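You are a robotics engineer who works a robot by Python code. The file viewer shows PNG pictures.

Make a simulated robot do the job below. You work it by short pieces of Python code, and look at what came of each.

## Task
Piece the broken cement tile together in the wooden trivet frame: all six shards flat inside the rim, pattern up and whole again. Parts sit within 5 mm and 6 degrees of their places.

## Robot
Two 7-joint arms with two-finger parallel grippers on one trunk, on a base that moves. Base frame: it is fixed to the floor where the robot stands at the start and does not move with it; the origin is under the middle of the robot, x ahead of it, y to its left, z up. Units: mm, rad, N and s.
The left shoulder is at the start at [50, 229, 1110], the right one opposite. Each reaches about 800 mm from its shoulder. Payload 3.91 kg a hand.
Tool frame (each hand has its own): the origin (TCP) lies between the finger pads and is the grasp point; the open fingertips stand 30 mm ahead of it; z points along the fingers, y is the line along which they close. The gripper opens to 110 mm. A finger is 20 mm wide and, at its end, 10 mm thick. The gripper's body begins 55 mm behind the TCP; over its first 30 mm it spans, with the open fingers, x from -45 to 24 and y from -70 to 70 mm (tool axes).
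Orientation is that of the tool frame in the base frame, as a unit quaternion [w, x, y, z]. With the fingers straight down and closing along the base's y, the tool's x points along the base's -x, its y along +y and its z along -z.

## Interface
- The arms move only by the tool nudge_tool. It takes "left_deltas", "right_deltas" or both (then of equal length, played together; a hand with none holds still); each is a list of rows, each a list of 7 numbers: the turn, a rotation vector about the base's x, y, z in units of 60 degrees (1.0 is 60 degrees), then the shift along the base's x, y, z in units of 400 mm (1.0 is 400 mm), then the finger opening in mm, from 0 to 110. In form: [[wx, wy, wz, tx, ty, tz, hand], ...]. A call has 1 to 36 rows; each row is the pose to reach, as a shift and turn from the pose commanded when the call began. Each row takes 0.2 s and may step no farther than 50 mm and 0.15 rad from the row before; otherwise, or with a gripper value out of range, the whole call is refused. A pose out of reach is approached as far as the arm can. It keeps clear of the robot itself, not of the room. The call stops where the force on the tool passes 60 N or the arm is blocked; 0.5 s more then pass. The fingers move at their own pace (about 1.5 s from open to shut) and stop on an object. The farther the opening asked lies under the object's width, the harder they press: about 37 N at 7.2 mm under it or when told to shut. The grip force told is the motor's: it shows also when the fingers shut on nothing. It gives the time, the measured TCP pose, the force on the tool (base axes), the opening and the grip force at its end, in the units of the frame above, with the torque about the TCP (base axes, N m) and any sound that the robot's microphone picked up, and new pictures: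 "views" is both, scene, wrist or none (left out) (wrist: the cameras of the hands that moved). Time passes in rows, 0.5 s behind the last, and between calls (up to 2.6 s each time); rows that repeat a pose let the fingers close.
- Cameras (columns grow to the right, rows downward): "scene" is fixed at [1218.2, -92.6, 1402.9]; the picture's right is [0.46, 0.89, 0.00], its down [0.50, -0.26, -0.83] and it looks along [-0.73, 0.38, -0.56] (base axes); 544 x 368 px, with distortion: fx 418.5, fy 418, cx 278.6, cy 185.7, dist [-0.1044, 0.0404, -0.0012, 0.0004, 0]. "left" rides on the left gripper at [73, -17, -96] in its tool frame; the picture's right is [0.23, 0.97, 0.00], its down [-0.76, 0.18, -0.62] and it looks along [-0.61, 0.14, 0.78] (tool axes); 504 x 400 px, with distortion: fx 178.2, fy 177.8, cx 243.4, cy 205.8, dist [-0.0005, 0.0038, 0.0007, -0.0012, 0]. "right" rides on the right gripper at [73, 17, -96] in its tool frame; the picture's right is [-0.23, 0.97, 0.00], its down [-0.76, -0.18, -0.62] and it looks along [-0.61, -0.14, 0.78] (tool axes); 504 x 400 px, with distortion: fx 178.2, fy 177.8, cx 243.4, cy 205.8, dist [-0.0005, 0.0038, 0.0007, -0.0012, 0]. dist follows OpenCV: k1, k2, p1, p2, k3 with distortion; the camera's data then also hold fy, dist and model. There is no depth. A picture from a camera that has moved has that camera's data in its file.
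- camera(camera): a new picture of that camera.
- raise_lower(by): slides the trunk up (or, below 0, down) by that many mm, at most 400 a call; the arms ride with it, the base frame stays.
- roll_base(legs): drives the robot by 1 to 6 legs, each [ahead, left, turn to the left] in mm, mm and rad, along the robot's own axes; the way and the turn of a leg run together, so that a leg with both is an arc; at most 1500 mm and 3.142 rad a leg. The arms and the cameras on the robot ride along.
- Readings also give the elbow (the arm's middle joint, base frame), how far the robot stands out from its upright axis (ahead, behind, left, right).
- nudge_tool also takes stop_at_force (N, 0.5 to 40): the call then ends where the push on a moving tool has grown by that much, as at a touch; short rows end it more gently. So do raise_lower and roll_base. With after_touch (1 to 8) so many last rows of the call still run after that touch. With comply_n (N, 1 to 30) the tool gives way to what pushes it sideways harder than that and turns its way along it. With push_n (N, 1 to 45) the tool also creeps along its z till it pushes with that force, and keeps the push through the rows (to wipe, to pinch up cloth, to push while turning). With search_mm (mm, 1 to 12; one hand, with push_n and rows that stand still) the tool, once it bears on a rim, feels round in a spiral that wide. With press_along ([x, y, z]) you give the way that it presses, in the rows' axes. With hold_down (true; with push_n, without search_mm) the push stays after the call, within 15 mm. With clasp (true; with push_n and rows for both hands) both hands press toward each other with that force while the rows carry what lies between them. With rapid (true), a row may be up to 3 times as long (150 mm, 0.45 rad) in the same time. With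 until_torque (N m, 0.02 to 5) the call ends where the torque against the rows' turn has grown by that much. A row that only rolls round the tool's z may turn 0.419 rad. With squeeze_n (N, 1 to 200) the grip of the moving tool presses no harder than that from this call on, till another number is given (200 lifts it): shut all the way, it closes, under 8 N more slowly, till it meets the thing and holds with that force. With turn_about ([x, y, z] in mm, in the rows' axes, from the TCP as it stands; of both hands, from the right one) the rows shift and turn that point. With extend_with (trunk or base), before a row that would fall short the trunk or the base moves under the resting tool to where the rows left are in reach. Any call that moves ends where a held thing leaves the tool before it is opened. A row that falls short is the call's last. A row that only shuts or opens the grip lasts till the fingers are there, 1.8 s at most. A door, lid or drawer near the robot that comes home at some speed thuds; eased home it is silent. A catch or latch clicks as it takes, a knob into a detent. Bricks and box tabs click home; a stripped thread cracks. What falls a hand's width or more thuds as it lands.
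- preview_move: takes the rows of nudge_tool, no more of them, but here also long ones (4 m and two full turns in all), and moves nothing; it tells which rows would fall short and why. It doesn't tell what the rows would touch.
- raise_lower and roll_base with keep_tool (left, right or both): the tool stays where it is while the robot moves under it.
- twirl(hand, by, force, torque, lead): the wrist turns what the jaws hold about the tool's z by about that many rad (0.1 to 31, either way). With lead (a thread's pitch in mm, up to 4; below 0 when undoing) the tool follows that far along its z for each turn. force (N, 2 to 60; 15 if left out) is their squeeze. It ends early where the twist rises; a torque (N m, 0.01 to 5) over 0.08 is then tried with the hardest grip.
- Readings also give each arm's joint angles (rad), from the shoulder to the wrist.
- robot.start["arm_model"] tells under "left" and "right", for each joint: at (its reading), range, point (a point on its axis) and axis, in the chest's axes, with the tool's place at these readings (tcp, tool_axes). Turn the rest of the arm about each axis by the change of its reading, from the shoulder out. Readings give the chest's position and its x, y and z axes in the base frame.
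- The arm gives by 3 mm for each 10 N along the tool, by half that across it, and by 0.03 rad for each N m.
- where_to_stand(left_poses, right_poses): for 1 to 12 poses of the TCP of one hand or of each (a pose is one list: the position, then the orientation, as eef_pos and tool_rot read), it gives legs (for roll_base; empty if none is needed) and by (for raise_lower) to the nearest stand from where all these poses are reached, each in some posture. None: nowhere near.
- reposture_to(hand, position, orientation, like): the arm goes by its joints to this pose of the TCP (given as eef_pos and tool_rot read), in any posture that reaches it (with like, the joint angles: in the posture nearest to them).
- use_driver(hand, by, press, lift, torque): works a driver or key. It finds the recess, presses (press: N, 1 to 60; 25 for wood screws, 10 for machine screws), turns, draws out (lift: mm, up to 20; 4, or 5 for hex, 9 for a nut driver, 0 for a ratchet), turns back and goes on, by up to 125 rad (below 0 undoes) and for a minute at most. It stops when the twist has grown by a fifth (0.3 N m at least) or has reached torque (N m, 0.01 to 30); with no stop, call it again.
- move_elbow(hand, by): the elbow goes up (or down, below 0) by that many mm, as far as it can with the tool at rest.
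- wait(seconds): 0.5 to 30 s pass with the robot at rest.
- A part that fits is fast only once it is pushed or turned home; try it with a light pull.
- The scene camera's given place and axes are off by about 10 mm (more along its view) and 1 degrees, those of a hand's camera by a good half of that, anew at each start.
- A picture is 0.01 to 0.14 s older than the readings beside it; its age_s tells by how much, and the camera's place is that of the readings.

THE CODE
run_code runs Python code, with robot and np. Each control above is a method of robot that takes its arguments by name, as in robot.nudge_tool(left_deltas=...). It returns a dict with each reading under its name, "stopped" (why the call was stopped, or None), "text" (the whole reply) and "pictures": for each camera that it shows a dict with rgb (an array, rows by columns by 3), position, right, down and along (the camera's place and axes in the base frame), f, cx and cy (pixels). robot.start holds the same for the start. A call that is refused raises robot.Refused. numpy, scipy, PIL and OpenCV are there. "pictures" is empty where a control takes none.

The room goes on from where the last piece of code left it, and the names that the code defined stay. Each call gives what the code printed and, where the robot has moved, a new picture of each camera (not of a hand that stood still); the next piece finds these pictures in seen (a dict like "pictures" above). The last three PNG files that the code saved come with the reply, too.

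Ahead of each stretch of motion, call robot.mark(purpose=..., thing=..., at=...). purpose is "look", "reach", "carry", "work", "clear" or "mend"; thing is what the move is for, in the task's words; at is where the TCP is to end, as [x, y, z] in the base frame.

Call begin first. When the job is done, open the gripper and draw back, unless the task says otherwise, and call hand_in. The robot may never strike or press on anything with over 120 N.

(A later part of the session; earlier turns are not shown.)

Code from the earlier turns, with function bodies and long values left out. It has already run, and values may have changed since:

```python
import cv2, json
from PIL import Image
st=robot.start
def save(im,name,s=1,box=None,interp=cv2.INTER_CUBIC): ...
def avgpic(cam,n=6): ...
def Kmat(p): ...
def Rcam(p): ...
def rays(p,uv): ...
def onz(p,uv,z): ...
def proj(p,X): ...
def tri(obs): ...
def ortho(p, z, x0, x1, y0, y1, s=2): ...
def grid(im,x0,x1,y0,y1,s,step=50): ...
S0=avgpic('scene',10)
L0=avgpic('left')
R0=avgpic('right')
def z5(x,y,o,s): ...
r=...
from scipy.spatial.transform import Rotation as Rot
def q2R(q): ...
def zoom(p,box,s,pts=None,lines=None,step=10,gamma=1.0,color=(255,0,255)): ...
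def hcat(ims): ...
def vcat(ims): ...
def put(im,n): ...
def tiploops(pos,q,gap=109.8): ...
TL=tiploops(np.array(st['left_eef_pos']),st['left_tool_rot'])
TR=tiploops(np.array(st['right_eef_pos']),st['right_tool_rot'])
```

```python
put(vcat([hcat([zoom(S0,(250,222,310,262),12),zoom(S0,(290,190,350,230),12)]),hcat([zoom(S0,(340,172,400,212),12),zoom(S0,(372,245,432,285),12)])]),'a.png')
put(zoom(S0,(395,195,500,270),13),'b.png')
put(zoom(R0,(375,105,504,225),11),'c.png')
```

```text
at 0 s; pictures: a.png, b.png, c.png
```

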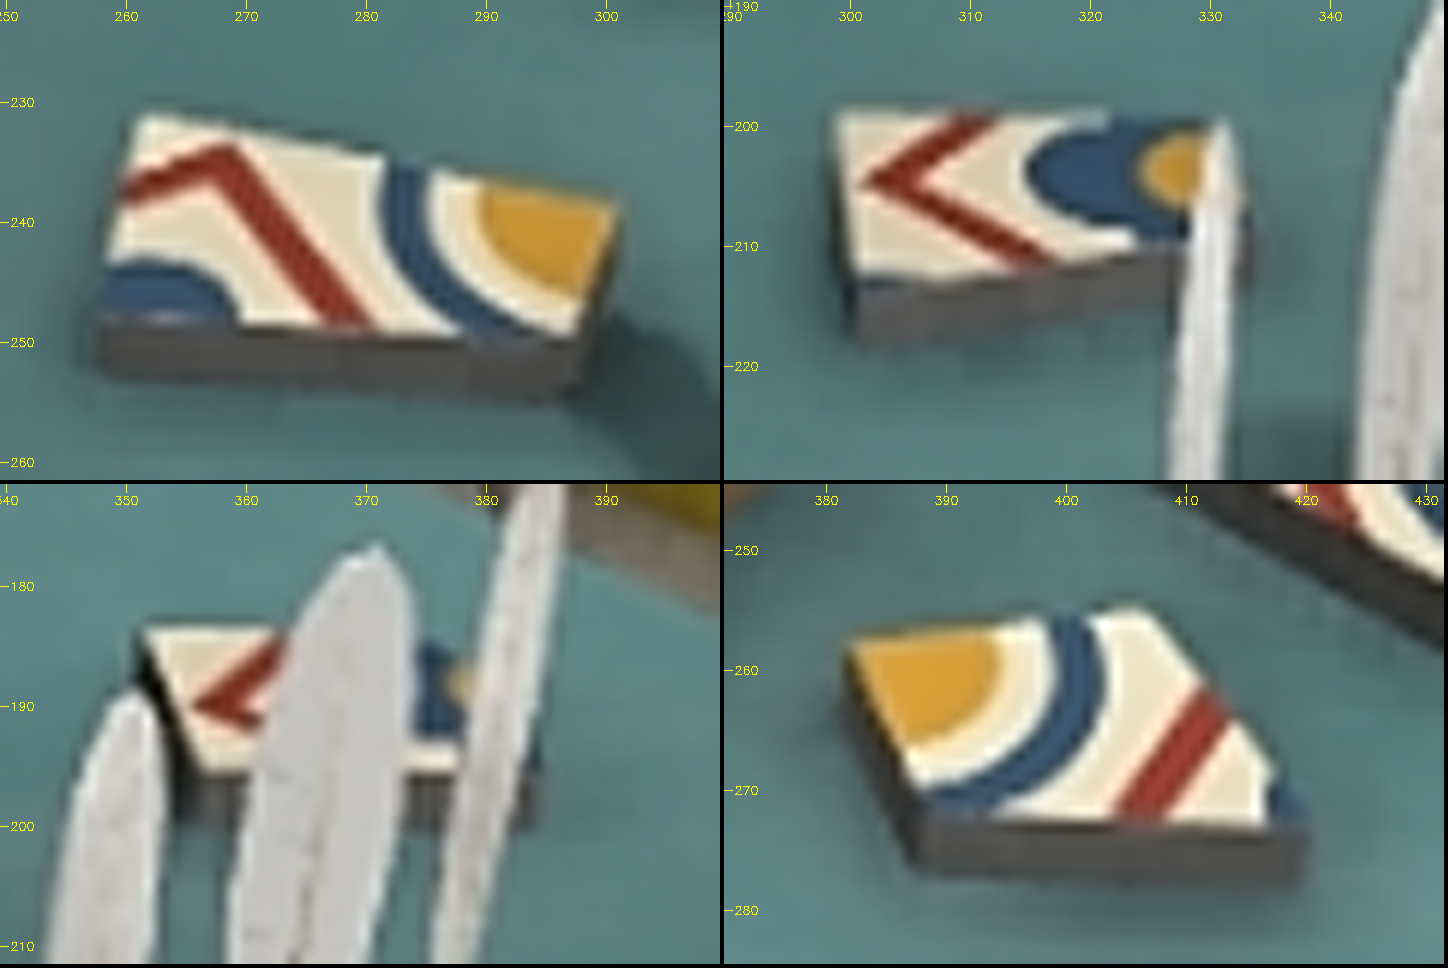

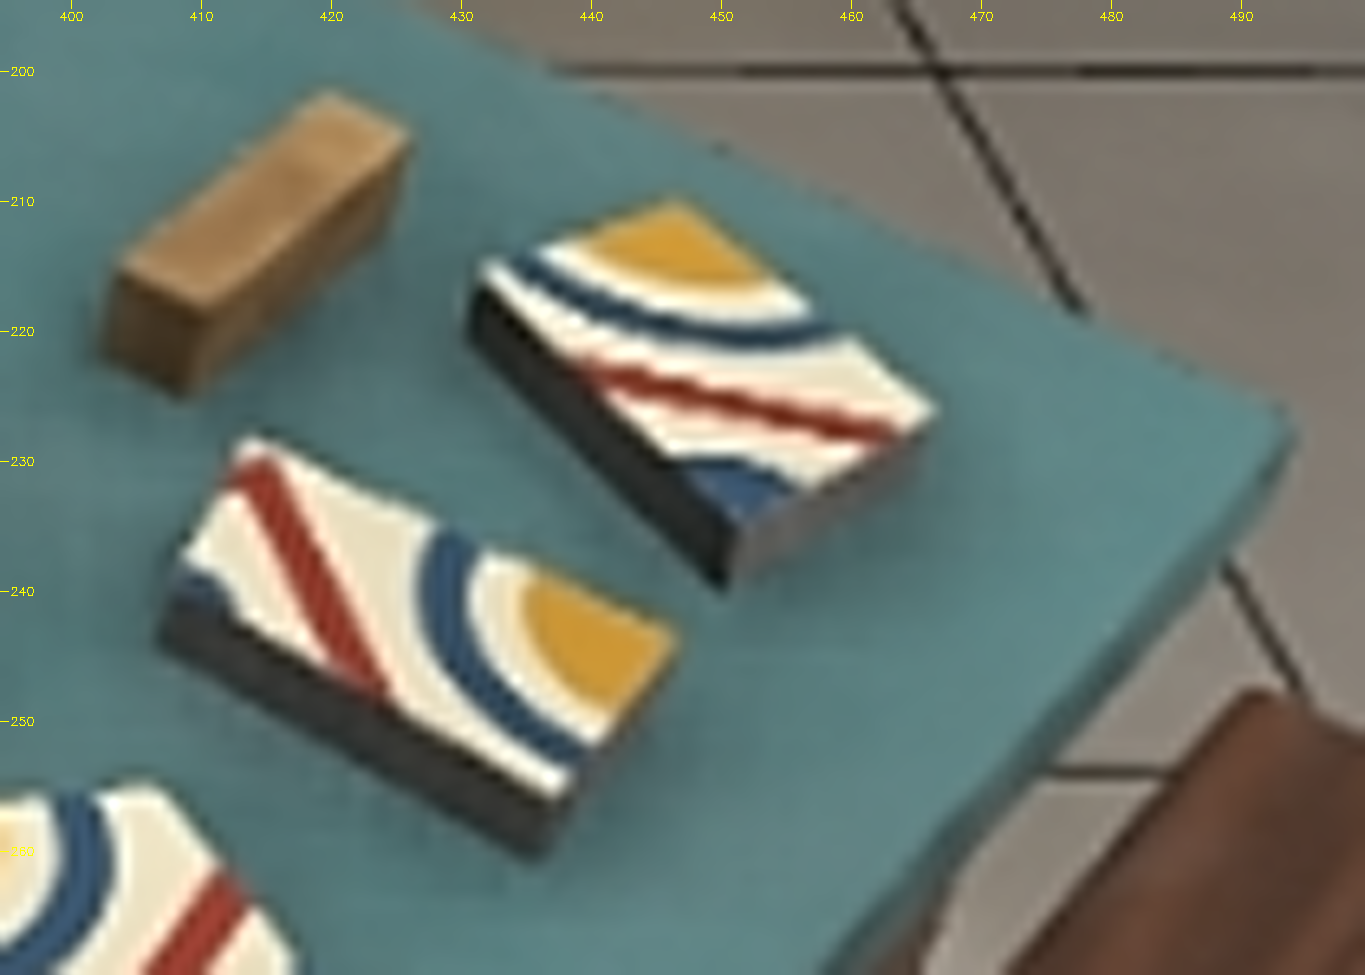

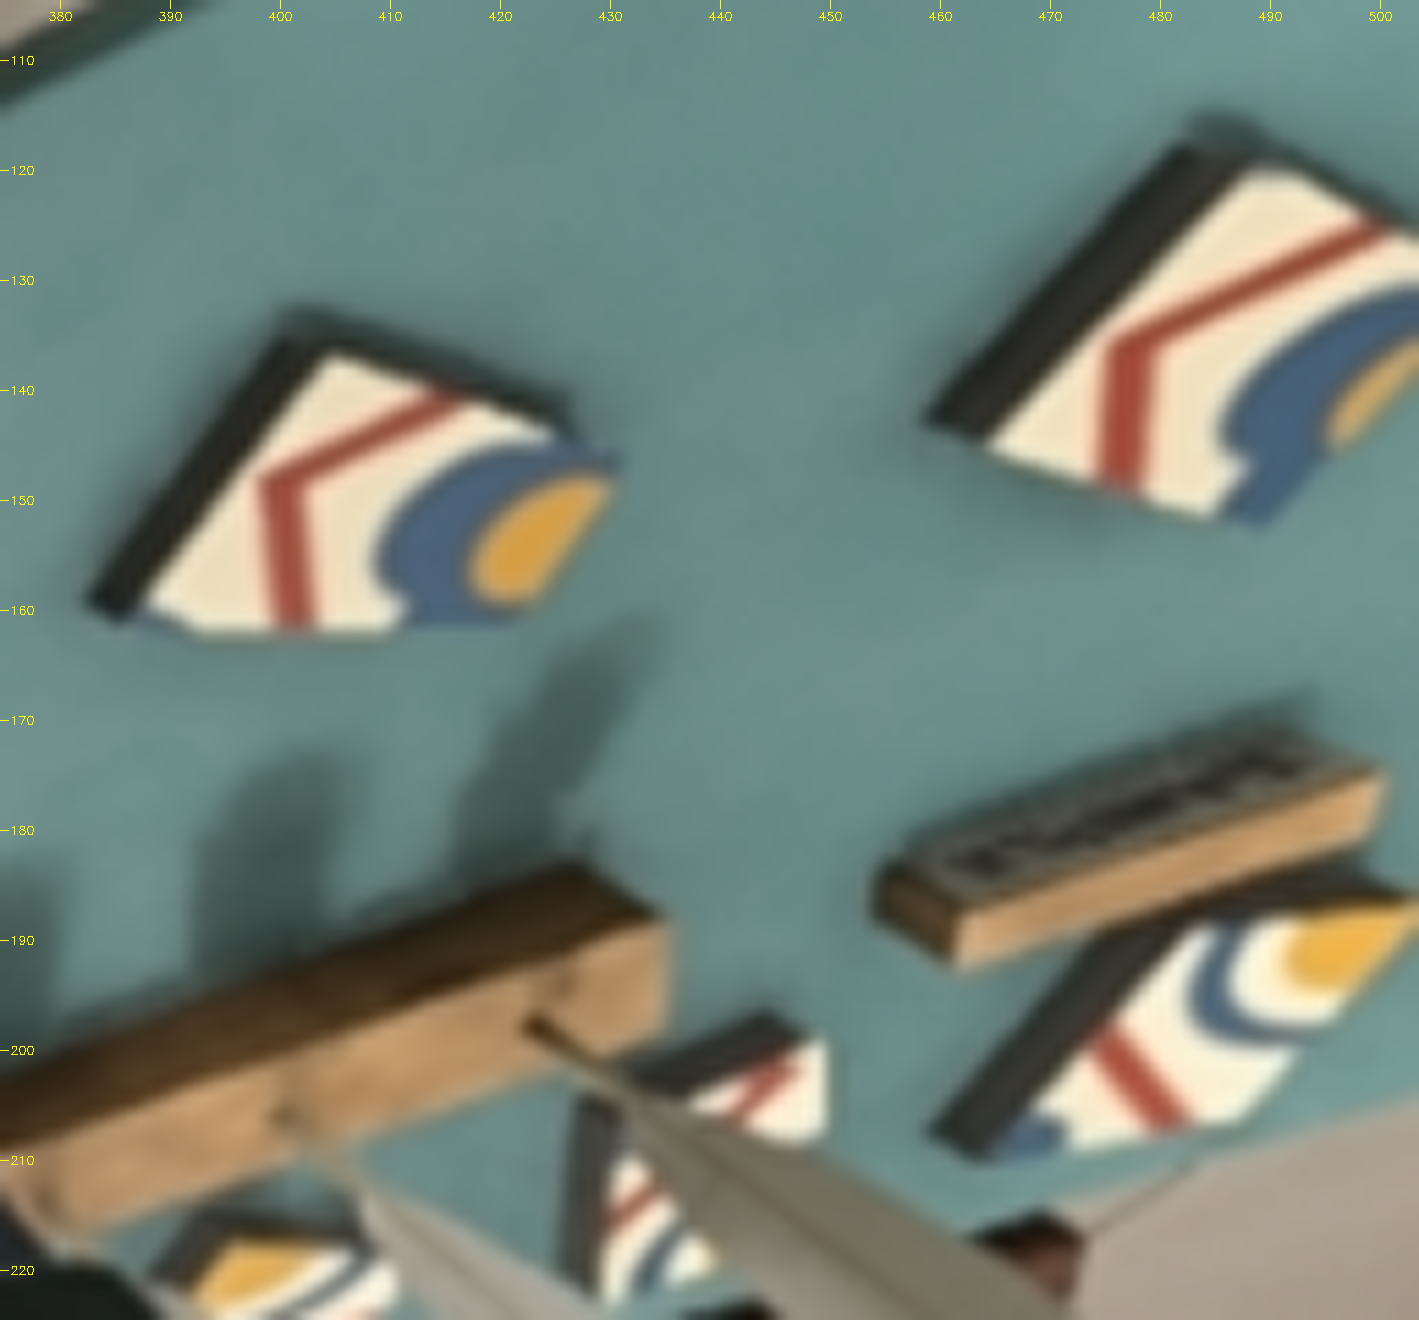

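```python
put(zoom(S0,(130,235,270,345),10),'a.png')
put(vcat([hcat([zoom(L0,(c[0]-20,c[1]-16,c[0]+20,c[1]+16),9,gamma=.5) for c in [(78,260),(168,270),(342,291),(401,298)]]),hcat([zoom(R0,(c[0]-20,c[1]-16,c[0]+20,c[1]+16),9,gamma=.5) for c in [(103,283),(152,277),(288,259),(352,250)]])]),'b.png')
put(vcat([zoom(L0,(0,0,504,200),3,step=20),zoom(R0,(0,0,504,200),3,step=20)]),'c.png')
```

```text
at 0 s; pictures: a.png, b.png, c.png
```

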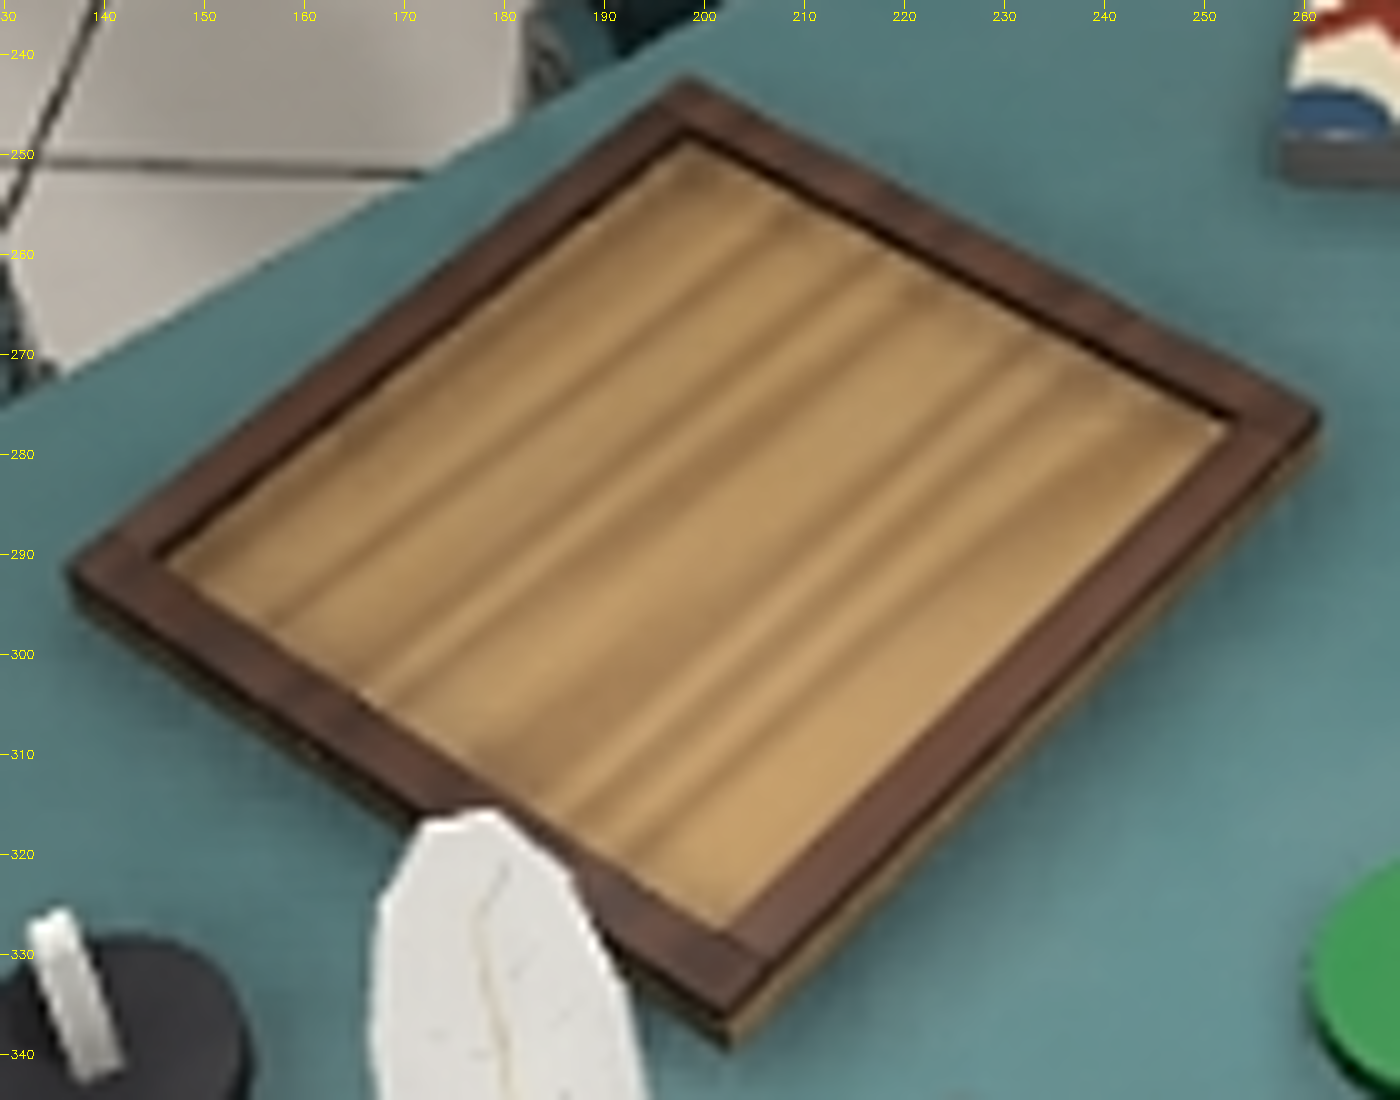

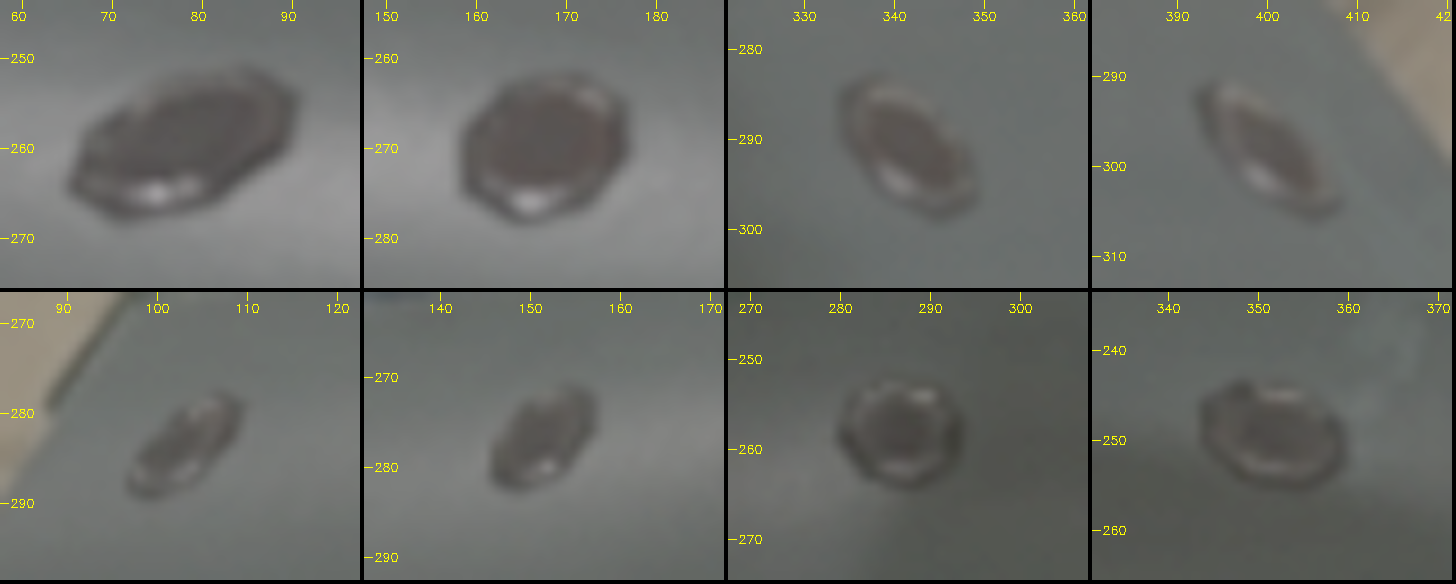

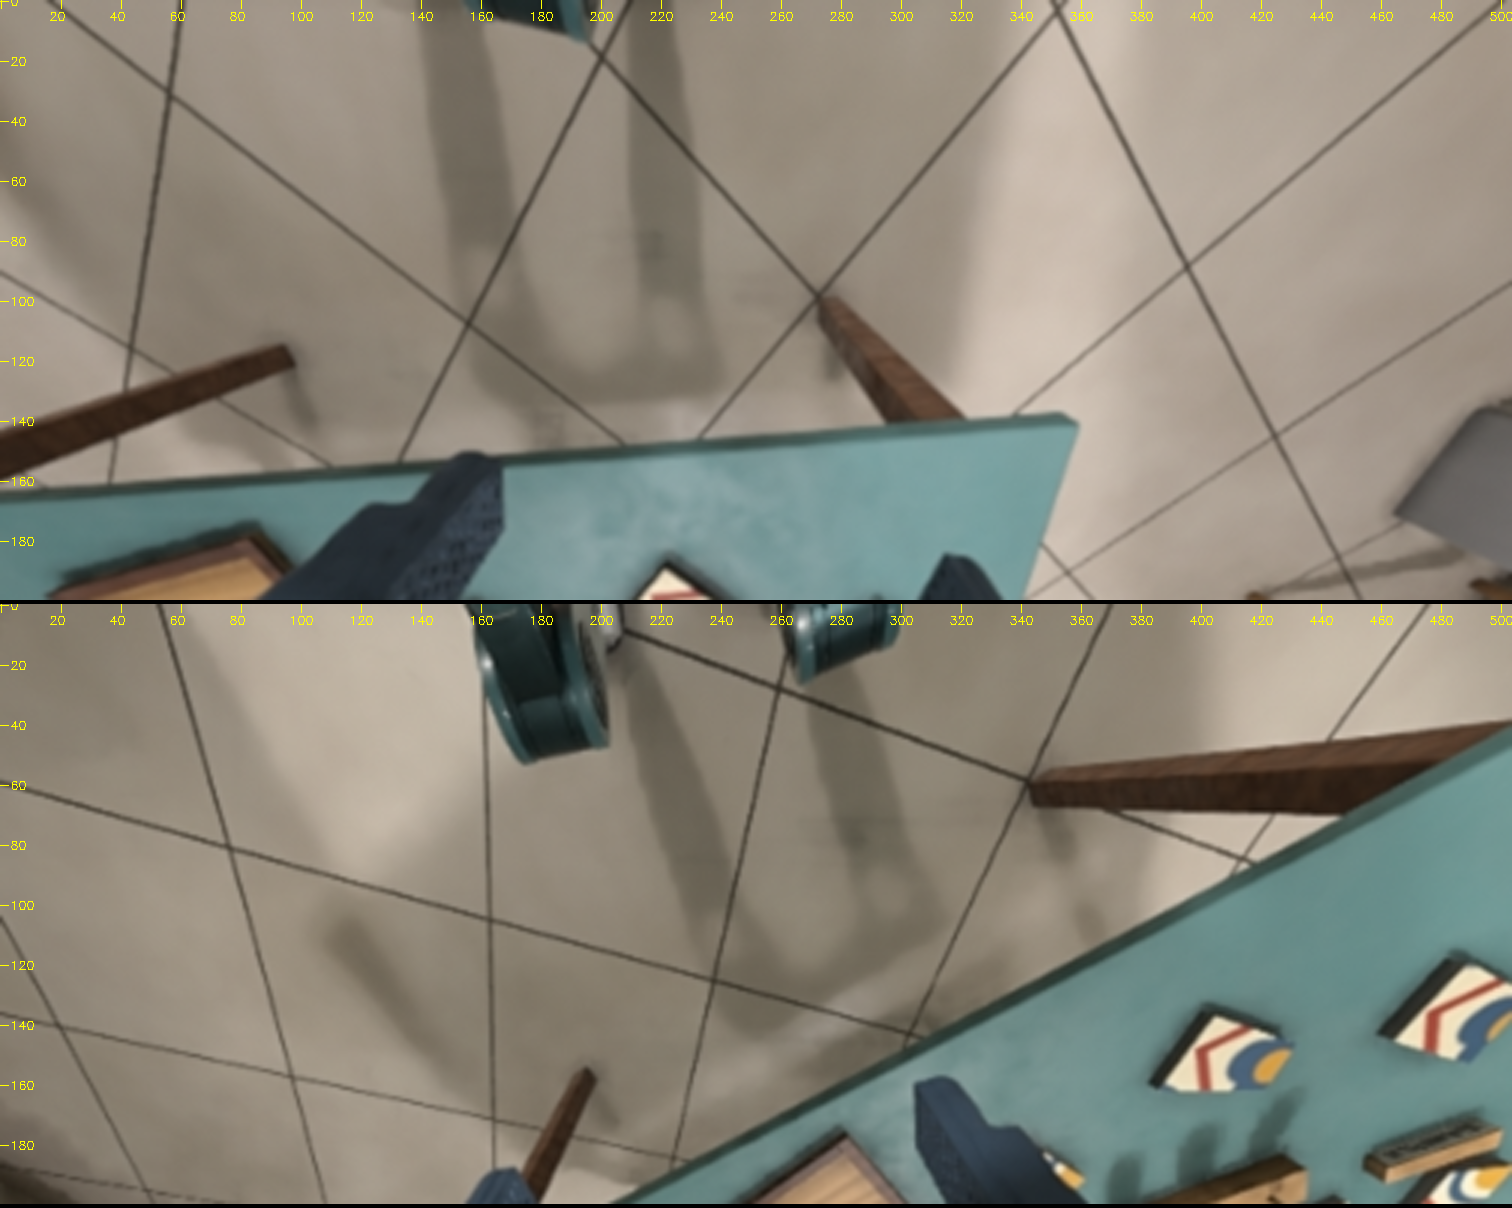

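```python
def zz(x,y,o,s): return z5(x,y,o,s)
fl=[(170,95),(601,57),(469,324),(1057,10),(1188,266),(1276,437),(131,351),(818,297)]
fr=[(230,848),(490,920),(714,981),(779,688),(1029,780),(912,1036),(293,1078),(494,1120),(680,1158),(61,1029)]
print(onz(L0,[z5(*a,(0,0),3) for a in fl],0).round())
print(onz(R0,[z5(a[0],a[1]-604,(0,0),3) for a in fr],0).round())
print(onz(S0,[(466.5,200),(133,250.7),(308.6,159)],0).round())
put(hcat([grid(ortho(p,0,-900,1700,-1200,2400,.2),-900,1700,-1200,2400,.2,500) for p in (S0,L0)]),'a.png')
```

```text
[[ 349. -491.    0.]
 [ 161.  114.    0.]
 [ 556.  -93.    0.]
 [ -26.  719.    0.]
 [ 182. 1114.    0.]
 [ 392. 1512.    0.]
 [ 749. -703.    0.]
 [ 370.  511.    0.]]
[[  144.  -885.     0.]
 [  350.  -491.     0.]
 [  556.   -98.     0.]
 [  163.   108.     0.]
 [  368.   501.     0.]
 [  765.   298.     0.]
 [  540. -1092.     0.]
 [  743.  -697.     0.]
 [  950.  -288.     0.]
 [  335. -1490.     0.]]
[[  21. 1756.    0.]
 [-438.  -37.    0.]
 [-799. 1181.    0.]]
at 0 s; pictures: a.png
```

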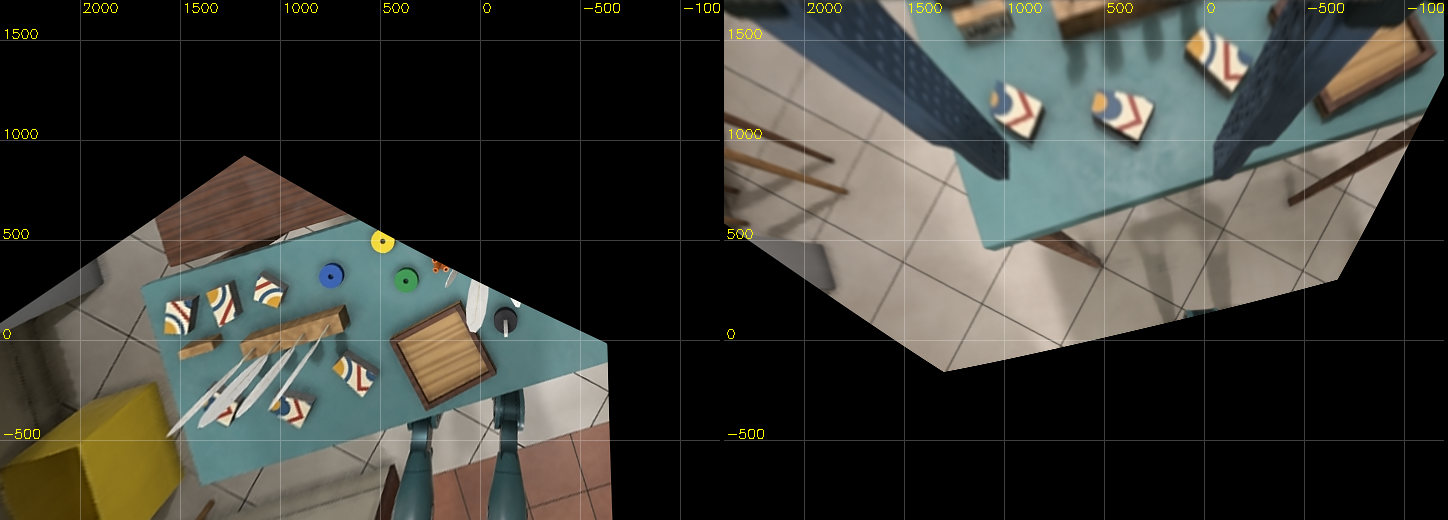

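```python
from scipy.optimize import least_squares
def rv(w): return Rot.from_rotvec(w).as_matrix()
def orth(R):
    u,s,vt=np.linalg.svd(R); return u@vt
M0={'left':(np.array([73.2,-17.,-96.]),orth(np.array([[.2284,.9736,0],[-.7621,.1787,-.6223],[-.6058,.1422,.7828]]).T)),
    'right':(np.array([73.2,17.,-96.]),orth(np.array([[-.2284,.9736,0],[-.7621,-.1787,-.6223],[-.6058,-.1422,.7828]]).T))}
S0['cam']='scene';L0['cam']='left';R0['cam']='right'
def toolof(p):
    t,R=M0[p['cam']]; Rt=Rcam(p)@R.T
    return np.array(p['position'])-Rt@t,Rt
def corr(p,c):
    q=dict(p); R=Rcam(p); q['position']=np.array(p['position'])+R@c[:3]; R2=R@rv(np.array(c[3:6])/1000)
    q['right'],q['down'],q['along']=R2.T; return q
def solve(P,fun,free=None,**kw):
    keys=list(free or P.keys()); sh={k:np.shape(P[k]) for k in keys}
    x0=np.concatenate([np.ravel(P[k]).astype(float) for k in keys])
    def un(x):
        Q=dict(P);i=0
        for k in keys:
            n=int(np.prod(sh[k])); Q[k]=x[i:i+n].reshape(sh[k]) if sh[k] else x[i]; i+=n
        return Q
    r=least_squares(lambda d:fun(un(x0+d)),np.zeros_like(x0),**kw)
    cov=np.linalg.pinv(r.jac.T@r.jac)
    return un(x0+r.x),un(np.sqrt(np.diag(cov))),r
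PICS={'S0':S0,'L0':L0,'R0':R0}
sa=lambda x,y:z5(x,y,(250,222),12); sb=lambda x,y:z5(x-724,y,(290,190),12); sc=lambda x,y:z5(x,y-484,(340,172),12); sd=lambda x,y:z5(x-724,y-484,(372,245),12)
se=lambda x,y:z5(x,y,(395,195),13); rr=lambda x,y:z5(x,y,(375,105),11); h6=lambda x,y:z5(x,y,(110,135),6); sf=lambda x,y:z5(x,y,(130,235),10); l4=lambda x,y:z5(x,y,(0,120),4)
TOP={ 'A0':{'S0':sa(621,203),'L0':h6(461,560),'R0':h6(1511,342)},
 'A1':{'S0':sa(141,113),'L0':h6(281,408)},'A2':{'S0':sa(92,319)},'A3':{'S0':sa(574,338),'L0':h6(402,596)},
 'Av':{'S0':sa(234,141),'L0':h6(312,452)},
 'B0':{'S0':sb(836,113),'L0':h6(672,324),'R0':rr(331,352)},'B1':{'S0':sb(858,291),'R0':rr(124,628),'L0':h6(580,438)},
 'Bv':{'S0':sb(858,180),'L0':h6(642,378),'R0':rr(256,482)},
 'B2':{'L0':h6(790,507),'R0':rr(518,627)},'B3':{'L0':h6(833,442),'R0':rr(628,454)},
 'C0':{'S0':sc(142,628),'L0':h6(1088,409),'R0':rr(1262,160)},'C1':{'S0':sc(201,772),'L0':h6(990,500),'R0':rr(984,447)},
 'Cv':{'S0':sc(188,708),'L0':h6(1036,473),'R0':rr(1106,345)},'C2':{'L0':h6(1107,584),'R0':rr(1262,531)},'C3':{'L0':h6(1183,506)},
 'D0':{'S0':sd(848,640),'R0':rr(230,1240)},'D1':{'S0':sd(926,816)},'D2':{'S0':sd(1314,828)},'D3':{'S0':sd(1143,606)},
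 'E0':{'S0':se(680,633)},'E1':{'S0':se(247,433),'R0':rr(824,1038)},'E2':{'S0':se(163,584)},'E3':{'S0':se(555,798)},
 'F0':{'S0':se(679,200),'R0':rr(1424,903)},'F1':{'S0':se(478,267)},'F2':{'S0':se(735,526),'R0':rr(987,1162)},'F3':{'S0':se(938,410),'R0':rr(1238,1120)}}
FRM={0:{'S0':sf(686,72),'R0':h6(1036,256),'L0':l4(331,236)},1:{'S0':sf(66,567),'R0':h6(745,461),'L0':l4(62,315)},2:{'S0':sf(727,1013),'R0':h6(955,635)},3:{'S0':sf(1323,408),'R0':h6(1229,479)}}
FRI={0:{'S0':sf(688,126)},1:{'S0':sf(148,558),'R0':h6(778,463),'L0':l4(103,324)},2:{'S0':sf(722,932),'R0':h6(957,615)},3:{'S0':sf(1241,416),'R0':h6(1200,480)}}
FLO=[('L0',z5(*a,(0,0),3)) for a in fl]+[('R0',z5(a[0],a[1]-604,(0,0),3)) for a in fr]+[('S0',np.array(a)) for a in [(466.5,200),(133,250.7),(308.6,159)]]
FLI=[np.round(np.linalg.solve(np.array([[207,395],[397,-206.]]),onz(PICS[n],uv,0)[0,:2]-[161,114])) for n,uv in FLO]
# tool-fixed points: inner tip corners (x,sign y), screws
TIPS=[('L0',(10,-1),h6(346,115)),('L0',(-10,-1),h6(347,256)),('L0',(10,1),h6(1229,293)),('L0',(-10,1),h6(1165,412)),
      ('R0',(10,-1),h6(372,312)),('R0',(-10,-1),h6(428,418)),('R0',(10,1),h6(1169,146)),('R0',(-10,1),h6(1171,277))]
SCR=[('L0',i,z5(x-364*i,y,(c[0]-20,c[1]-16),9)) for i,(c,(x,y)) in enumerate(zip([(78,260),(168,270),(342,291),(401,298)],[(183,145),(545,148),(908,147),(1268,150)]))]+\
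    [('R0',i,z5(x-364*i,y-292,(c[0]-20,c[1]-16),9)) for i,(c,(x,y)) in enumerate(zip([(103,283),(152,277),(288,259),(352,250)],[(185,446),(543,438),(900,435),(1273,436)]))]
STIP=[('R0',-1,z5(182,660,(75,30),8)),('R0',1,z5(655,566,(75,30),8)),('L0',-1,z5(940-764,894,(235,0),8)),('L0',1,z5(1286-764,823,(235,0),8))]
SQ=np.array([[-1,1],[-1,-1],[1,-1],[1,1.]])
def R2(a): return np.array([[np.cos(a),-np.sin(a)],[np.sin(a),np.cos(a)]])
P={'scene':np.zeros(6),'left':np.zeros(6),'right':np.zeros(6),'zt':772.,'zf':770.,'fr':np.array([635,20,np.radians(28),88,76]),'lat':np.array([161,114,np.arctan2(397,207),447.]),'scr':np.array([22,-65,22,45.]),'tipw':9.5}
for k,o in TOP.items():
    n=list(o)[-1]; P[k]=onz(PICS[n],o[n],772)[0,:2]
def res0(P,det=False):
    C={n:corr(PICS[n],P[PICS[n]['cam']]) for n in('S0','L0','R0')}; r={}
    r['prior']=np.r_[P['scene']/[8,8,14,14,14,14],P['left']/[5,5,8,8,8,8],P['right']/[5,5,8,8,8,8]]
    r['top']=np.concatenate([(proj(C[n],np.r_[P[k],P['zt']])[0]-uv)/.5 for k,o in TOP.items() for n,uv in o.items()])
    f=P['fr']
    r['fr']=np.concatenate([(proj(C[n],np.r_[f[:2]+R2(f[2])@SQ[k]*h,P['zf']])[0]-uv)/.5 for D,h in((FRM,f[3]),(FRI,f[4])) for k,o in D.items() for n,uv in o.items()])
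    l=P['lat']
    r['fl']=np.concatenate([(proj(C[n],np.r_[l[:2]+R2(l[2])@(ij*[1,-1])*l[3],0])[0]-uv)/.5 for (n,uv),ij in zip(FLO,FLI)])
    T={n:toolof(PICS[n]) for n in('L0','R0')}
    r['tip']=np.concatenate([(proj(C[n],T[n][0]+T[n][1]@[a[0]/10*P['tipw'],a[1]*54.9,30])[0]-uv)/.7 for n,a,uv in TIPS])
    s=P['scr']
    r['scr']=np.concatenate([(proj(C[n],T[n][0]+T[n][1]@[s[0],[-s[3],-s[2],s[2],s[3]][i],s[1]])[0]-uv)/.5 for n,i,uv in SCR])
    r['stip']=np.concatenate([(proj(C['S0'],T[n][0]+T[n][1]@[-9.5,sg*59.5,30])[0]-uv)/.6 for n,sg,uv in STIP])
    return r if det else np.concatenate(list(r.values()))
P,SD,r=solve(P,res0,loss='soft_l1',f_scale=2)
np.set_printoptions(precision=2,suppress=True,linewidth=160)
for k in P: print(k,np.round(P[k],3),np.round(SD[k],2))
for k,v in res0(P,True).items(): print(k,v.round(1))
```

```text
scene [  3.85  12.03   7.22   1.62 -16.81  -4.94] [2.17 1.91 2.46 1.62 1.95 1.74]
left [ 0.06 -0.58  9.35 -1.77  3.41  0.6 ] [0.24 0.42 0.49 2.62 1.43 1.5 ]
right [ 4.47 -1.98 -4.26 -6.52  5.57  4.08] [0.32 0.44 0.53 2.46 1.47 1.3 ]
zt 773.692 0.89
zf 771.912 0.96
fr [641.6   22.42   0.5   87.55  75.83] [1.23 0.83 0.   0.36 0.37]
lat [169.32 120.97   1.09 444.56] [2.72 1.33 0.   0.5 ]
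scr [ 23.2  -62.77  25.    45.6 ] [0.67 0.54 0.31 0.56]
tipw 9.704 0.24
A0 [616.86 264.58] [1.44 0.96]
A1 [551.43 197.14] [1.52 1.01]
A2 [600.45 165.19] [1.9  1.34]
A3 [644.33 240.46] [1.67 1.15]
Av [569.05 208.09] [1.6  1.07]
B0 [481.73 331.99] [1.12 0.82]
B1 [538.1  306.67] [1.32 0.87]
Bv [506.72 324.77] [1.18 0.84]
B2 [556.91 391.44] [1.45 1.08]
B3 [519.71 399.35] [1.34 1.07]
C0 [483.77 489.43] [1.22 0.99]
C1 [535.12 469.19] [1.3  1.02]
Cv [516.25 480.9 ] [1.28 1.01]
C2 [569.27 534.58] [1.58 1.33]
C3 [520.44 545.38] [1.83 1.57]
D0 [746.54 385.61] [1.7  1.44]
D1 [786.89 371.64] [1.84 1.7 ]
D2 [819.96 428.24] [1.88 1.84]
D3 [764.12 438.43] [1.89 1.83]
E0 [777.83 542.62] [1.99 2.1 ]
E1 [702.57 511.86] [1.65 1.45]
E2 [726.68 472.24] [1.94 1.9 ]
E3 [797.96 494.52] [1.93 1.99]
F0 [688.79 630.67] [1.7  1.59]
F1 [685.51 583.39] [2.1 2.2]
F2 [760.56 573.35] [1.77 1.63]
F3 [756.38 628.06] [1.78 1.69]
prior [ 0.5  1.5  0.5  0.1 -1.2 -0.4  0.  -0.1  1.2 -0.2  0.4  0.1  0.9 -0.4 -0.5 -0.8  0.7  0.5]
top [ 0.   0.7 -0.2 -0.3  0.5 -0.3 -0.2 -0.6 -0.1  0.5 -0.  -0.   0.6  0.1 -0.5 -0.6 -0.2  1.   0.6 -0.6 -0.6 -0.3 -0.3  0.5  0.6  0.1 -0.1  0.3  0.   0.9  0.5
 -1.2  0.4  0.7 -0.5 -0.   0.2 -0.5 -0.3  0.   0.3  0.  -0.7 -0.4  0.8  0.5 -0.6 -0.4  0.2  0.6  0.   0.1 -0.5 -0.3  0.3  0.2  0.   0.5  0.6  0.4 -0.1 -0.7
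 -0.2 -0.1  0.6 -0.2 -0.4  0.1 -0.   0.  -0.6  0.2  1.   0.9  0.  -0.   0.   0.   0.   0.  -0.   0.  -0.3  0.3  0.4  0.3  0.   0.   0.  -0.  -0.3  0.7  0.4
  0.2  0.  -0.   0.2 -1.1 -0.4  0.4  0.2  0.4 -0.1 -0.7]
fr [-0.1  0.9  0.1 -0.2  0.5  0.5  0.   0.3 -0.5  0.6 -0.3 -1.  -0.2 -0.7  0.  -0.6  0.  -0.1  0.9  0.3 -0.1  0.1  0.8  0.  -0.4  0.3 -0.9  0.5  0.1  0.   0.8
 -0.4  0.   0.5 -0.1 -0.4]
fl [-0.3  0.6  0.3  0.6 -0.2  0.9  0.2 -0.3 -0.2  0.  -0.3 -1.2  0.8 -0.2  0.1  0.1 -0.5  0.4  0.3  0.1  0.4 -0.1  0.5  0.   0.2  0.3 -0.8 -1.4 -0.3 -0.4  0.5
  0.1 -3.4  0.2 -0.8 -0.6  0.1 -0.7  0.3  0.4 -0.3  0.2]
tip [ 0.4 -1.4  1.2 -0.2 -0.3  1.  -0.6  0.1 -0.1  0.7  1.   0.3 -1.2  0.1 -0.9 -0.6]
scr [ 0.1 -0.1 -0.1  0.1 -0.1  0.2  0.1  0.2  0.2  0.9  0.1  0.8 -0.1 -0.7 -0.1 -1.1]
stip [ 1.7 -1.1 -1.1 -0.1  0.8 -1.5 -0.2 -1.3]
at 0 s; pictures: none, as the robot has not moved
```

```python
def cc(p): return corr(p,P[p['cam']])
poly={s:np.array([P[s+str(i)] for i in range(4)]) for s in 'ABCDEF'}
for s,V in poly.items():
    E=np.roll(V,-1,0)-V; L=np.linalg.norm(E,axis=1); a=np.degrees(np.arctan2(E[:,1],E[:,0]))
    print(s,'len',L.round(1),'dir',a.round(1),'angles',((a-np.roll(a,1))%360).round(1),'area',.5*np.sum(V[:,0]*np.roll(V[:,1],-1)-V[:,1]*np.roll(V[:,0],-1)).round())
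Sc=cc(S0)
# thickness / heights
def zfrom(p,xy,uv):
    zs=np.arange(700,1000,.1); e=np.linalg.norm(proj(p,np.c_[np.tile(xy,(len(zs),1)),zs])-uv,axis=1); return zs[e.argmin()].round(1),e.min().round(1)
print(zfrom(Sc,P['D2'],sd(1302,890)),zfrom(Sc,P['D1'],sd(916,877)),zfrom(Sc,P['F2'],se(722,592)),zfrom(Sc,P['E3'],se(540,866)),zfrom(Sc,P['A3'],sa(572,404)))
f=P['fr']; print('frame bottom',zfrom(Sc,f[:2]+R2(f[2])@SQ[2]*f[3],sf(730,1054)),'floor',zfrom(Sc,f[:2]+R2(f[2])@SQ[0]*f[4],sf(689,141)))
put(grid(ortho(Sc,P['zt'],430,900,-150,700,1.8),430,900,-150,700,1.8),'a.png')
```

```text
A len [94.  58.5 87.1 36.6] dir [-134.1  -33.1   59.8  138.7] angles [ 87.2 101.   92.9  78.9] area 4261.0
B len [61.8 86.8 38.  77.3] dir [ -24.2   77.5  168.  -119.4] angles [ 95.2 101.7  90.5  72.6] area 4030.5
C len [55.2 73.8 50.  66.9] dir [ -21.5   62.4  167.5 -123.2] angles [101.7  83.9 105.1  69.2] area 3589.0
D len [42.7 65.6 56.8 55.7] dir [ -19.1   59.7  169.7 -108.4] angles [ 89.3  78.8 110.   81.9] area 2937.5
E len [81.3 46.4 74.7 52.1] dir [-157.8  -58.7   17.4  112.7] angles [89.5 99.1 76.  95.4] area 3800.5
F len [47.4 75.7 54.9 67.6] dir [-94.   -7.6  94.4 177.8] angles [ 88.2  86.4 102.   83.4] area 3634.5
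(np.float64(759.0), np.float64(0.4)) (np.float64(759.1), np.float64(0.2)) (np.float64(757.3), np.float64(0.6)) (np.float64(758.6), np.float64(0.4)) (np.float64(757.6), np.float64(0.3))
frame bottom (np.float64(759.3), np.float64(0.5)) floor (np.float64(767.7), np.float64(0.1))
at 0 s; pictures: a.png
```

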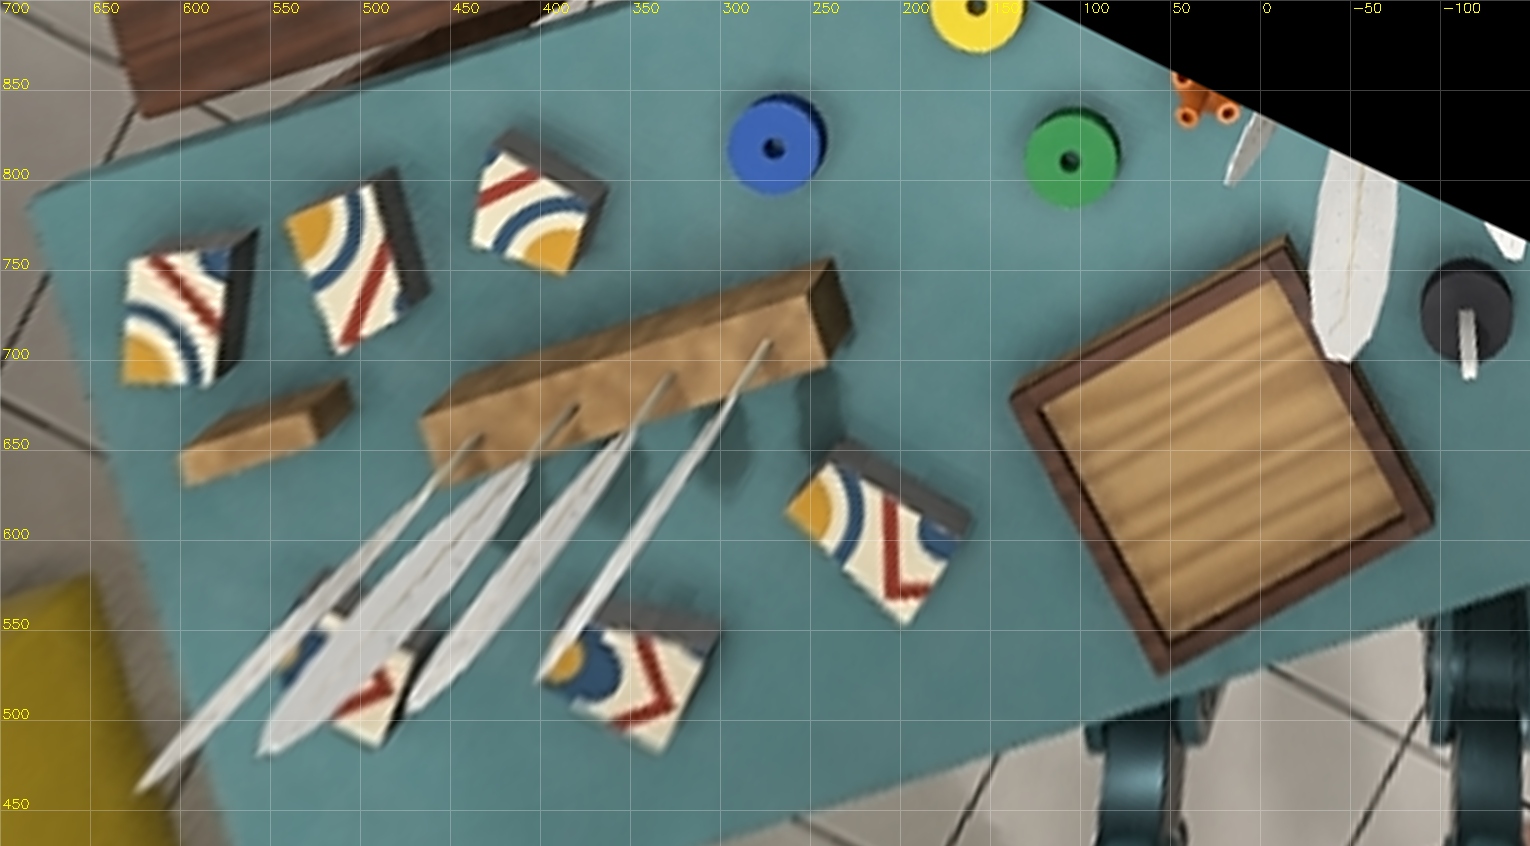

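```python
Rc=cc(R0);Lc=cc(L0)
s5=lambda x,y:z5(x,y,(240,150),5); r4=lambda x,y:z5(x,y,(220,90),4)
for a,b in [((731,88),(1070,618)),((655,136),(937,652)),((555,196),(800,683)),((677,386),(813,432)),((600,444),(722,465)),((746,380),(863,437)),((679,340),(863,392)),((853,346),(968,411)),((818,326),(968,392)),((904,260),(1124,338))]:
    print(tri([(Sc,s5(*a)),(Rc,r4(*b))]))
print(onz(Sc,[s5(439,573),s5(523,505),s5(600,444),s5(677,386),s5(355,580),s5(428,628)],789))
print('f1 top',zfrom(Sc,onz(Sc,s5(439,573),789)[0,:2],s5(457,250)))
print('table',onz(Sc,[(342,157),(494,227),(0,348),(130,277)],758.7))
for z in(900,950,1000): print(z,onz(Sc,[(177,316),(226,345),(128,361)],z))
put(zoom(S0,(0,0,330,130),4.5,gamma=.7),'a.png')
```

```text
(array([670.22, 427.35, 943.37]), [array([ 0., -0.]), array([-0., -0.])])
(array([686.62, 376.2 , 944.22]), [array([-0.1,  0.1]), array([0.2, 0.1])])
(array([702.87, 317.31, 943.77]), [array([-0.2,  0.2]), array([0.3, 0.1])])
(array([668.56, 425.43, 784.8 ]), [array([-0.1,  0.2]), array([0.2, 0. ])])
(array([684.92, 371.94, 785.42]), [array([ 0.1, -0.2]), array([-0.2, -0. ])])
(array([679.4 , 457.17, 785.73]), [array([ 0.3, -0.4]), array([-0.5, -0.1])])
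(array([641.29, 447.02, 783.48]), [array([-0.3,  0.4]), array([0.6, 0.1])])
(array([677.44, 523.44, 779.55]), [array([ 0.2, -0.3]), array([-0.5, -0.1])])
(array([659.7 , 516.18, 780.47]), [array([-0.1,  0.1]), array([0.2, 0. ])])
(array([637.34, 590.42, 779.13]), [array([-0.2,  0.3]), array([0.6, 0.1])])
[[723.16 265.01 789.  ]
 [705.25 317.39 789.  ]
 [688.4  368.6  789.  ]
 [672.08 422.44 789.  ]
 [711.16 233.01 789.  ]
 [746.94 245.17 789.  ]]
f1 top (np.float64(949.3), np.float64(2.0))
table [[ 335.75  560.95  758.7 ]
 [ 778.3   702.64  758.7 ]
 [ 622.83 -346.82  758.7 ]
 [ 548.71 -100.48  758.7 ]]
900 [[ 808.    -50.45  900.  ]
 [ 884.87   -4.02  900.  ]
 [ 852.11 -129.62  900.  ]]
950 [[ 850.2   -54.45  950.  ]
 [ 919.21  -12.77  950.  ]
 [ 889.81 -125.52  950.  ]]
1000 [[ 892.41  -58.45 1000.  ]
 [ 953.56  -21.51 1000.  ]
 [ 927.5  -121.42 1000.  ]]
at 0 s; pictures: a.png
```

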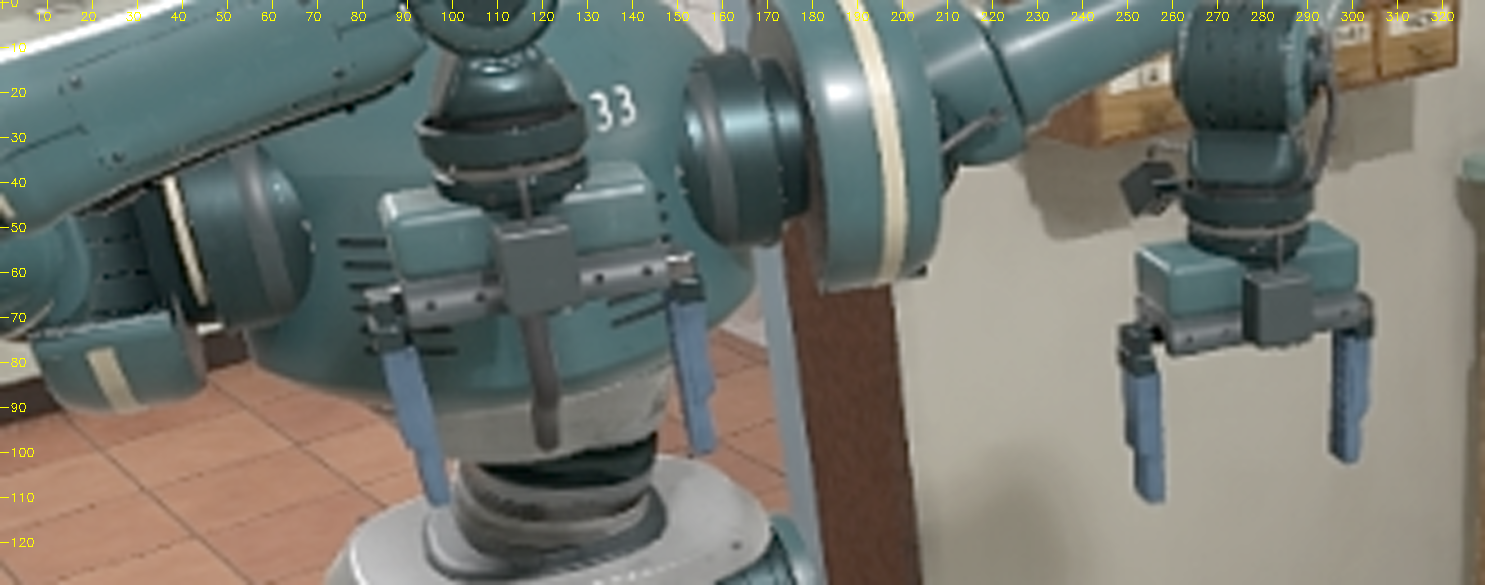

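```python
TV={'A':[(-75,-75),(19,-75),(10,-17.5),(-75,-38)],'D':[(75,-75),(75,-32.3),(10.3,-19),(19,-75)],'C':[(75,-32.3),(75,23),(1.5,30),(10.3,-19)],
    'E':[(75,75),(-6.5,75),(1.5,30),(75,23)],'F':[(-75,75),(-75,27),(2.8,20.5),(-6.5,75)],'B':[(-75,27),(-75,-38),(10,-17.5),(2.8,20.5)]}
TV={k:np.array(v,float) for k,v in TV.items()}
def fit2(a,b):
    ma,mb=a.mean(0),b.mean(0); H=(a-ma).T@(b-mb); th=np.arctan2(H[0,1]-H[1,0],H[0,0]+H[1,1]); return np.r_[mb-R2(th)@ma,th]
def cen(V):
    W=np.roll(V,-1,0); c=V[:,0]*W[:,1]-V[:,1]*W[:,0]; return ((V+W)*c[:,None]).sum(0)/(3*c.sum())
POSE={s:fit2(TV[s],poly[s]) for s in TV}
for s in TV: print(s,POSE[s][:2],np.degrees(POSE[s][2]).round(1),'cen',cen(TV[s]),'res',((poly[s]-POSE[s][:2])@R2(POSE[s][2])-TV[s]).ravel().round(1))
phi=P['fr'][2]-np.pi/2
GP={'A':-38,'D':-115,'E':-63,'C':-17,'F':-5.5,'B':-19.5}
def seq(order):
    W=[]
    for s in order:
        c=cen(TV[s]); a=POSE[s][:2]+R2(POSE[s][2])@c; b=P['fr'][:2]+R2(phi)@c; y0=np.radians(GP[s]); y1=y0+phi-POSE[s][2]
        h=1010 if s in'DEF' else 880
        W+=[(*a,h,y0),(*a,795,y0),(*a,h,y0),(*b,880,y1),(*b,804,y1),(*b,880,y1)]
    return np.array(W)
def prev(base,W):
    p0=np.array(st['left_eef_pos']); rows=[]
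    for w in W:
        xy=R2(-base[2])@(w[:2]-base[:2])
        rows.append([0,0,(w[3]-base[2])/(np.pi/3),*((np.r_[xy,w[2]]-p0)/400),100])
    return robot.preview_move(left_deltas=[[float(v) for v in r] for r in rows])
for hd in(0,-20,-35):
    h=np.radians(hd); b=np.r_[np.array([300,300])-R2(h)@[50,229],h]
    for o in('ADE','ACF','AB'):
        try:
            r=prev(b,seq(o)); print(hd,b,o,r['text'])
        except Exception as e: print(hd,o,e)
print(r.keys())
```

```text
A [619.73 159.54] -133.5 cen [-26.86 -51.3 ] res [ 0.8  0.6  0.7 -0.4 -0.8 -0.4 -0.6  0.2]
D [841.46 432.2 ] -108.8 cen [ 43.51 -49.67] res [-0.3  0.1 -0.1  0.2  0.4 -0.1  0.  -0.2]
C [541.88 547.32] -112.0 cen [41.25  0.89] res [ 0.4  0.  -0.  -0.1  0.1  0.2 -0.5 -0.2]
E [737.05 444.58] 22.4 cen [37.2  51.15] res [ 0.   0.1  0.2  0.3 -0.6 -0.5  0.3 -0. ]
F [758.35 552.38] -3.3 cen [-37.65  48.83] res [ 1.1 -0.8  0.5 -0.2 -1.8  0.6  0.2  0.4]
B [536.75 389.31] 65.1 cen [-37.72  -2.77] res [-0.2 -1.3  0.6  2.   0.4  0.1 -0.9 -0.8]
0 [250.  71.   0.] ADE left hand would fall short: row 2, 3, 4, 5, 6, 7, 8, 10, 11, 12, 13, 16, 17, 18 (row 2: joint 1, 2 at its end (1 is at the shoulder); short by 47.0 mm and 0.0 rad; another posture of the arm reaches the last pose; with extend_with the robot looks for a place from which the rows are in reach)
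0 [250.  71.   0.] ACF left hand would fall short: row 2, 3, 4, 5, 6, 7, 10, 11, 12, 13, 16, 17, 18 (row 2: joint 1, 2 at its end (1 is at the shoulder); short by 47.0 mm and 0.0 rad; another posture of the arm reaches the last pose; with extend_with the robot looks for a place from which the rows are in reach)
0 [250.  71.   0.] AB left hand would fall short: row 2, 3, 4, 5, 6, 7, 10, 11, 12 (row 2: joint 1, 2 at its end (1 is at the shoulder); short by 47.0 mm and 0.0 rad; the last pose is in reach with the trunk moved by 50.0 mm; with extend_with the robot looks for a place from which the rows are in reach)
-20 [174.69 101.91  -0.35] ADE left hand would fall short: row 4, 5, 6, 7, 10, 11, 12, 13, 16, 17, 18 (row 4: joint 1, 2 at its end (1 is at the shoulder); short by 72.0 mm and 0.454 rad; another posture of the arm reaches the last pose; with extend_with the robot looks for a place from which the rows are in reach)
-20 [174.69 101.91  -0.35] ACF left hand would fall short: row 4, 5, 6, 7, 10, 11, 12, 13, 16, 17, 18 (row 4: joint 1, 2 at its end (1 is at the shoulder); short by 72.0 mm and 0.454 rad; another posture of the arm reaches the last pose; with extend_with the robot looks for a place from which the rows are in reach)
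-20 [174.69 101.91  -0.35] AB left hand would fall short: row 4, 5, 6, 7, 10, 11, 12 (row 4: joint 1, 2 at its end (1 is at the shoulder); short by 72.0 mm and 0.454 rad; another posture of the arm reaches the last pose; with extend_with the robot looks for a place from which the rows are in reach)
-35 [127.69 141.09  -0.61] ADE left hand would fall short: row 5, 6, 10, 11, 12, 13, 16, 17, 18 (row 5: joint 1, 2 at its end (1 is at the shoulder); short by 66.0 mm and 0.0 rad; another posture of the arm reaches the last pose; with extend_with the robot looks for a place from which the rows are in reach)
-35 [127.69 141.09  -0.61] ACF left hand would fall short: row 5, 6, 10, 11, 12 (row 5: joint 1, 2 at its end (1 is at the shoulder); short by 66.0 mm and 0.0 rad; another posture of the arm reaches the last pose; with extend_with the robot looks for a place from which the rows are in reach)
-35 [127.69 141.09  -0.61] AB left hand would fall short: row 5, 6, 11 (row 5: joint 1, 2 at its end (1 is at the shoulder); short by 66.0 mm and 0.0 rad; another posture of the arm reaches the last pose; with extend_with the robot looks for a place from which the rows are in reach)
dict_keys(['stopped', 'text', 'left hand would fall short', 'pictures'])
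at 0 s; pictures: scene
```

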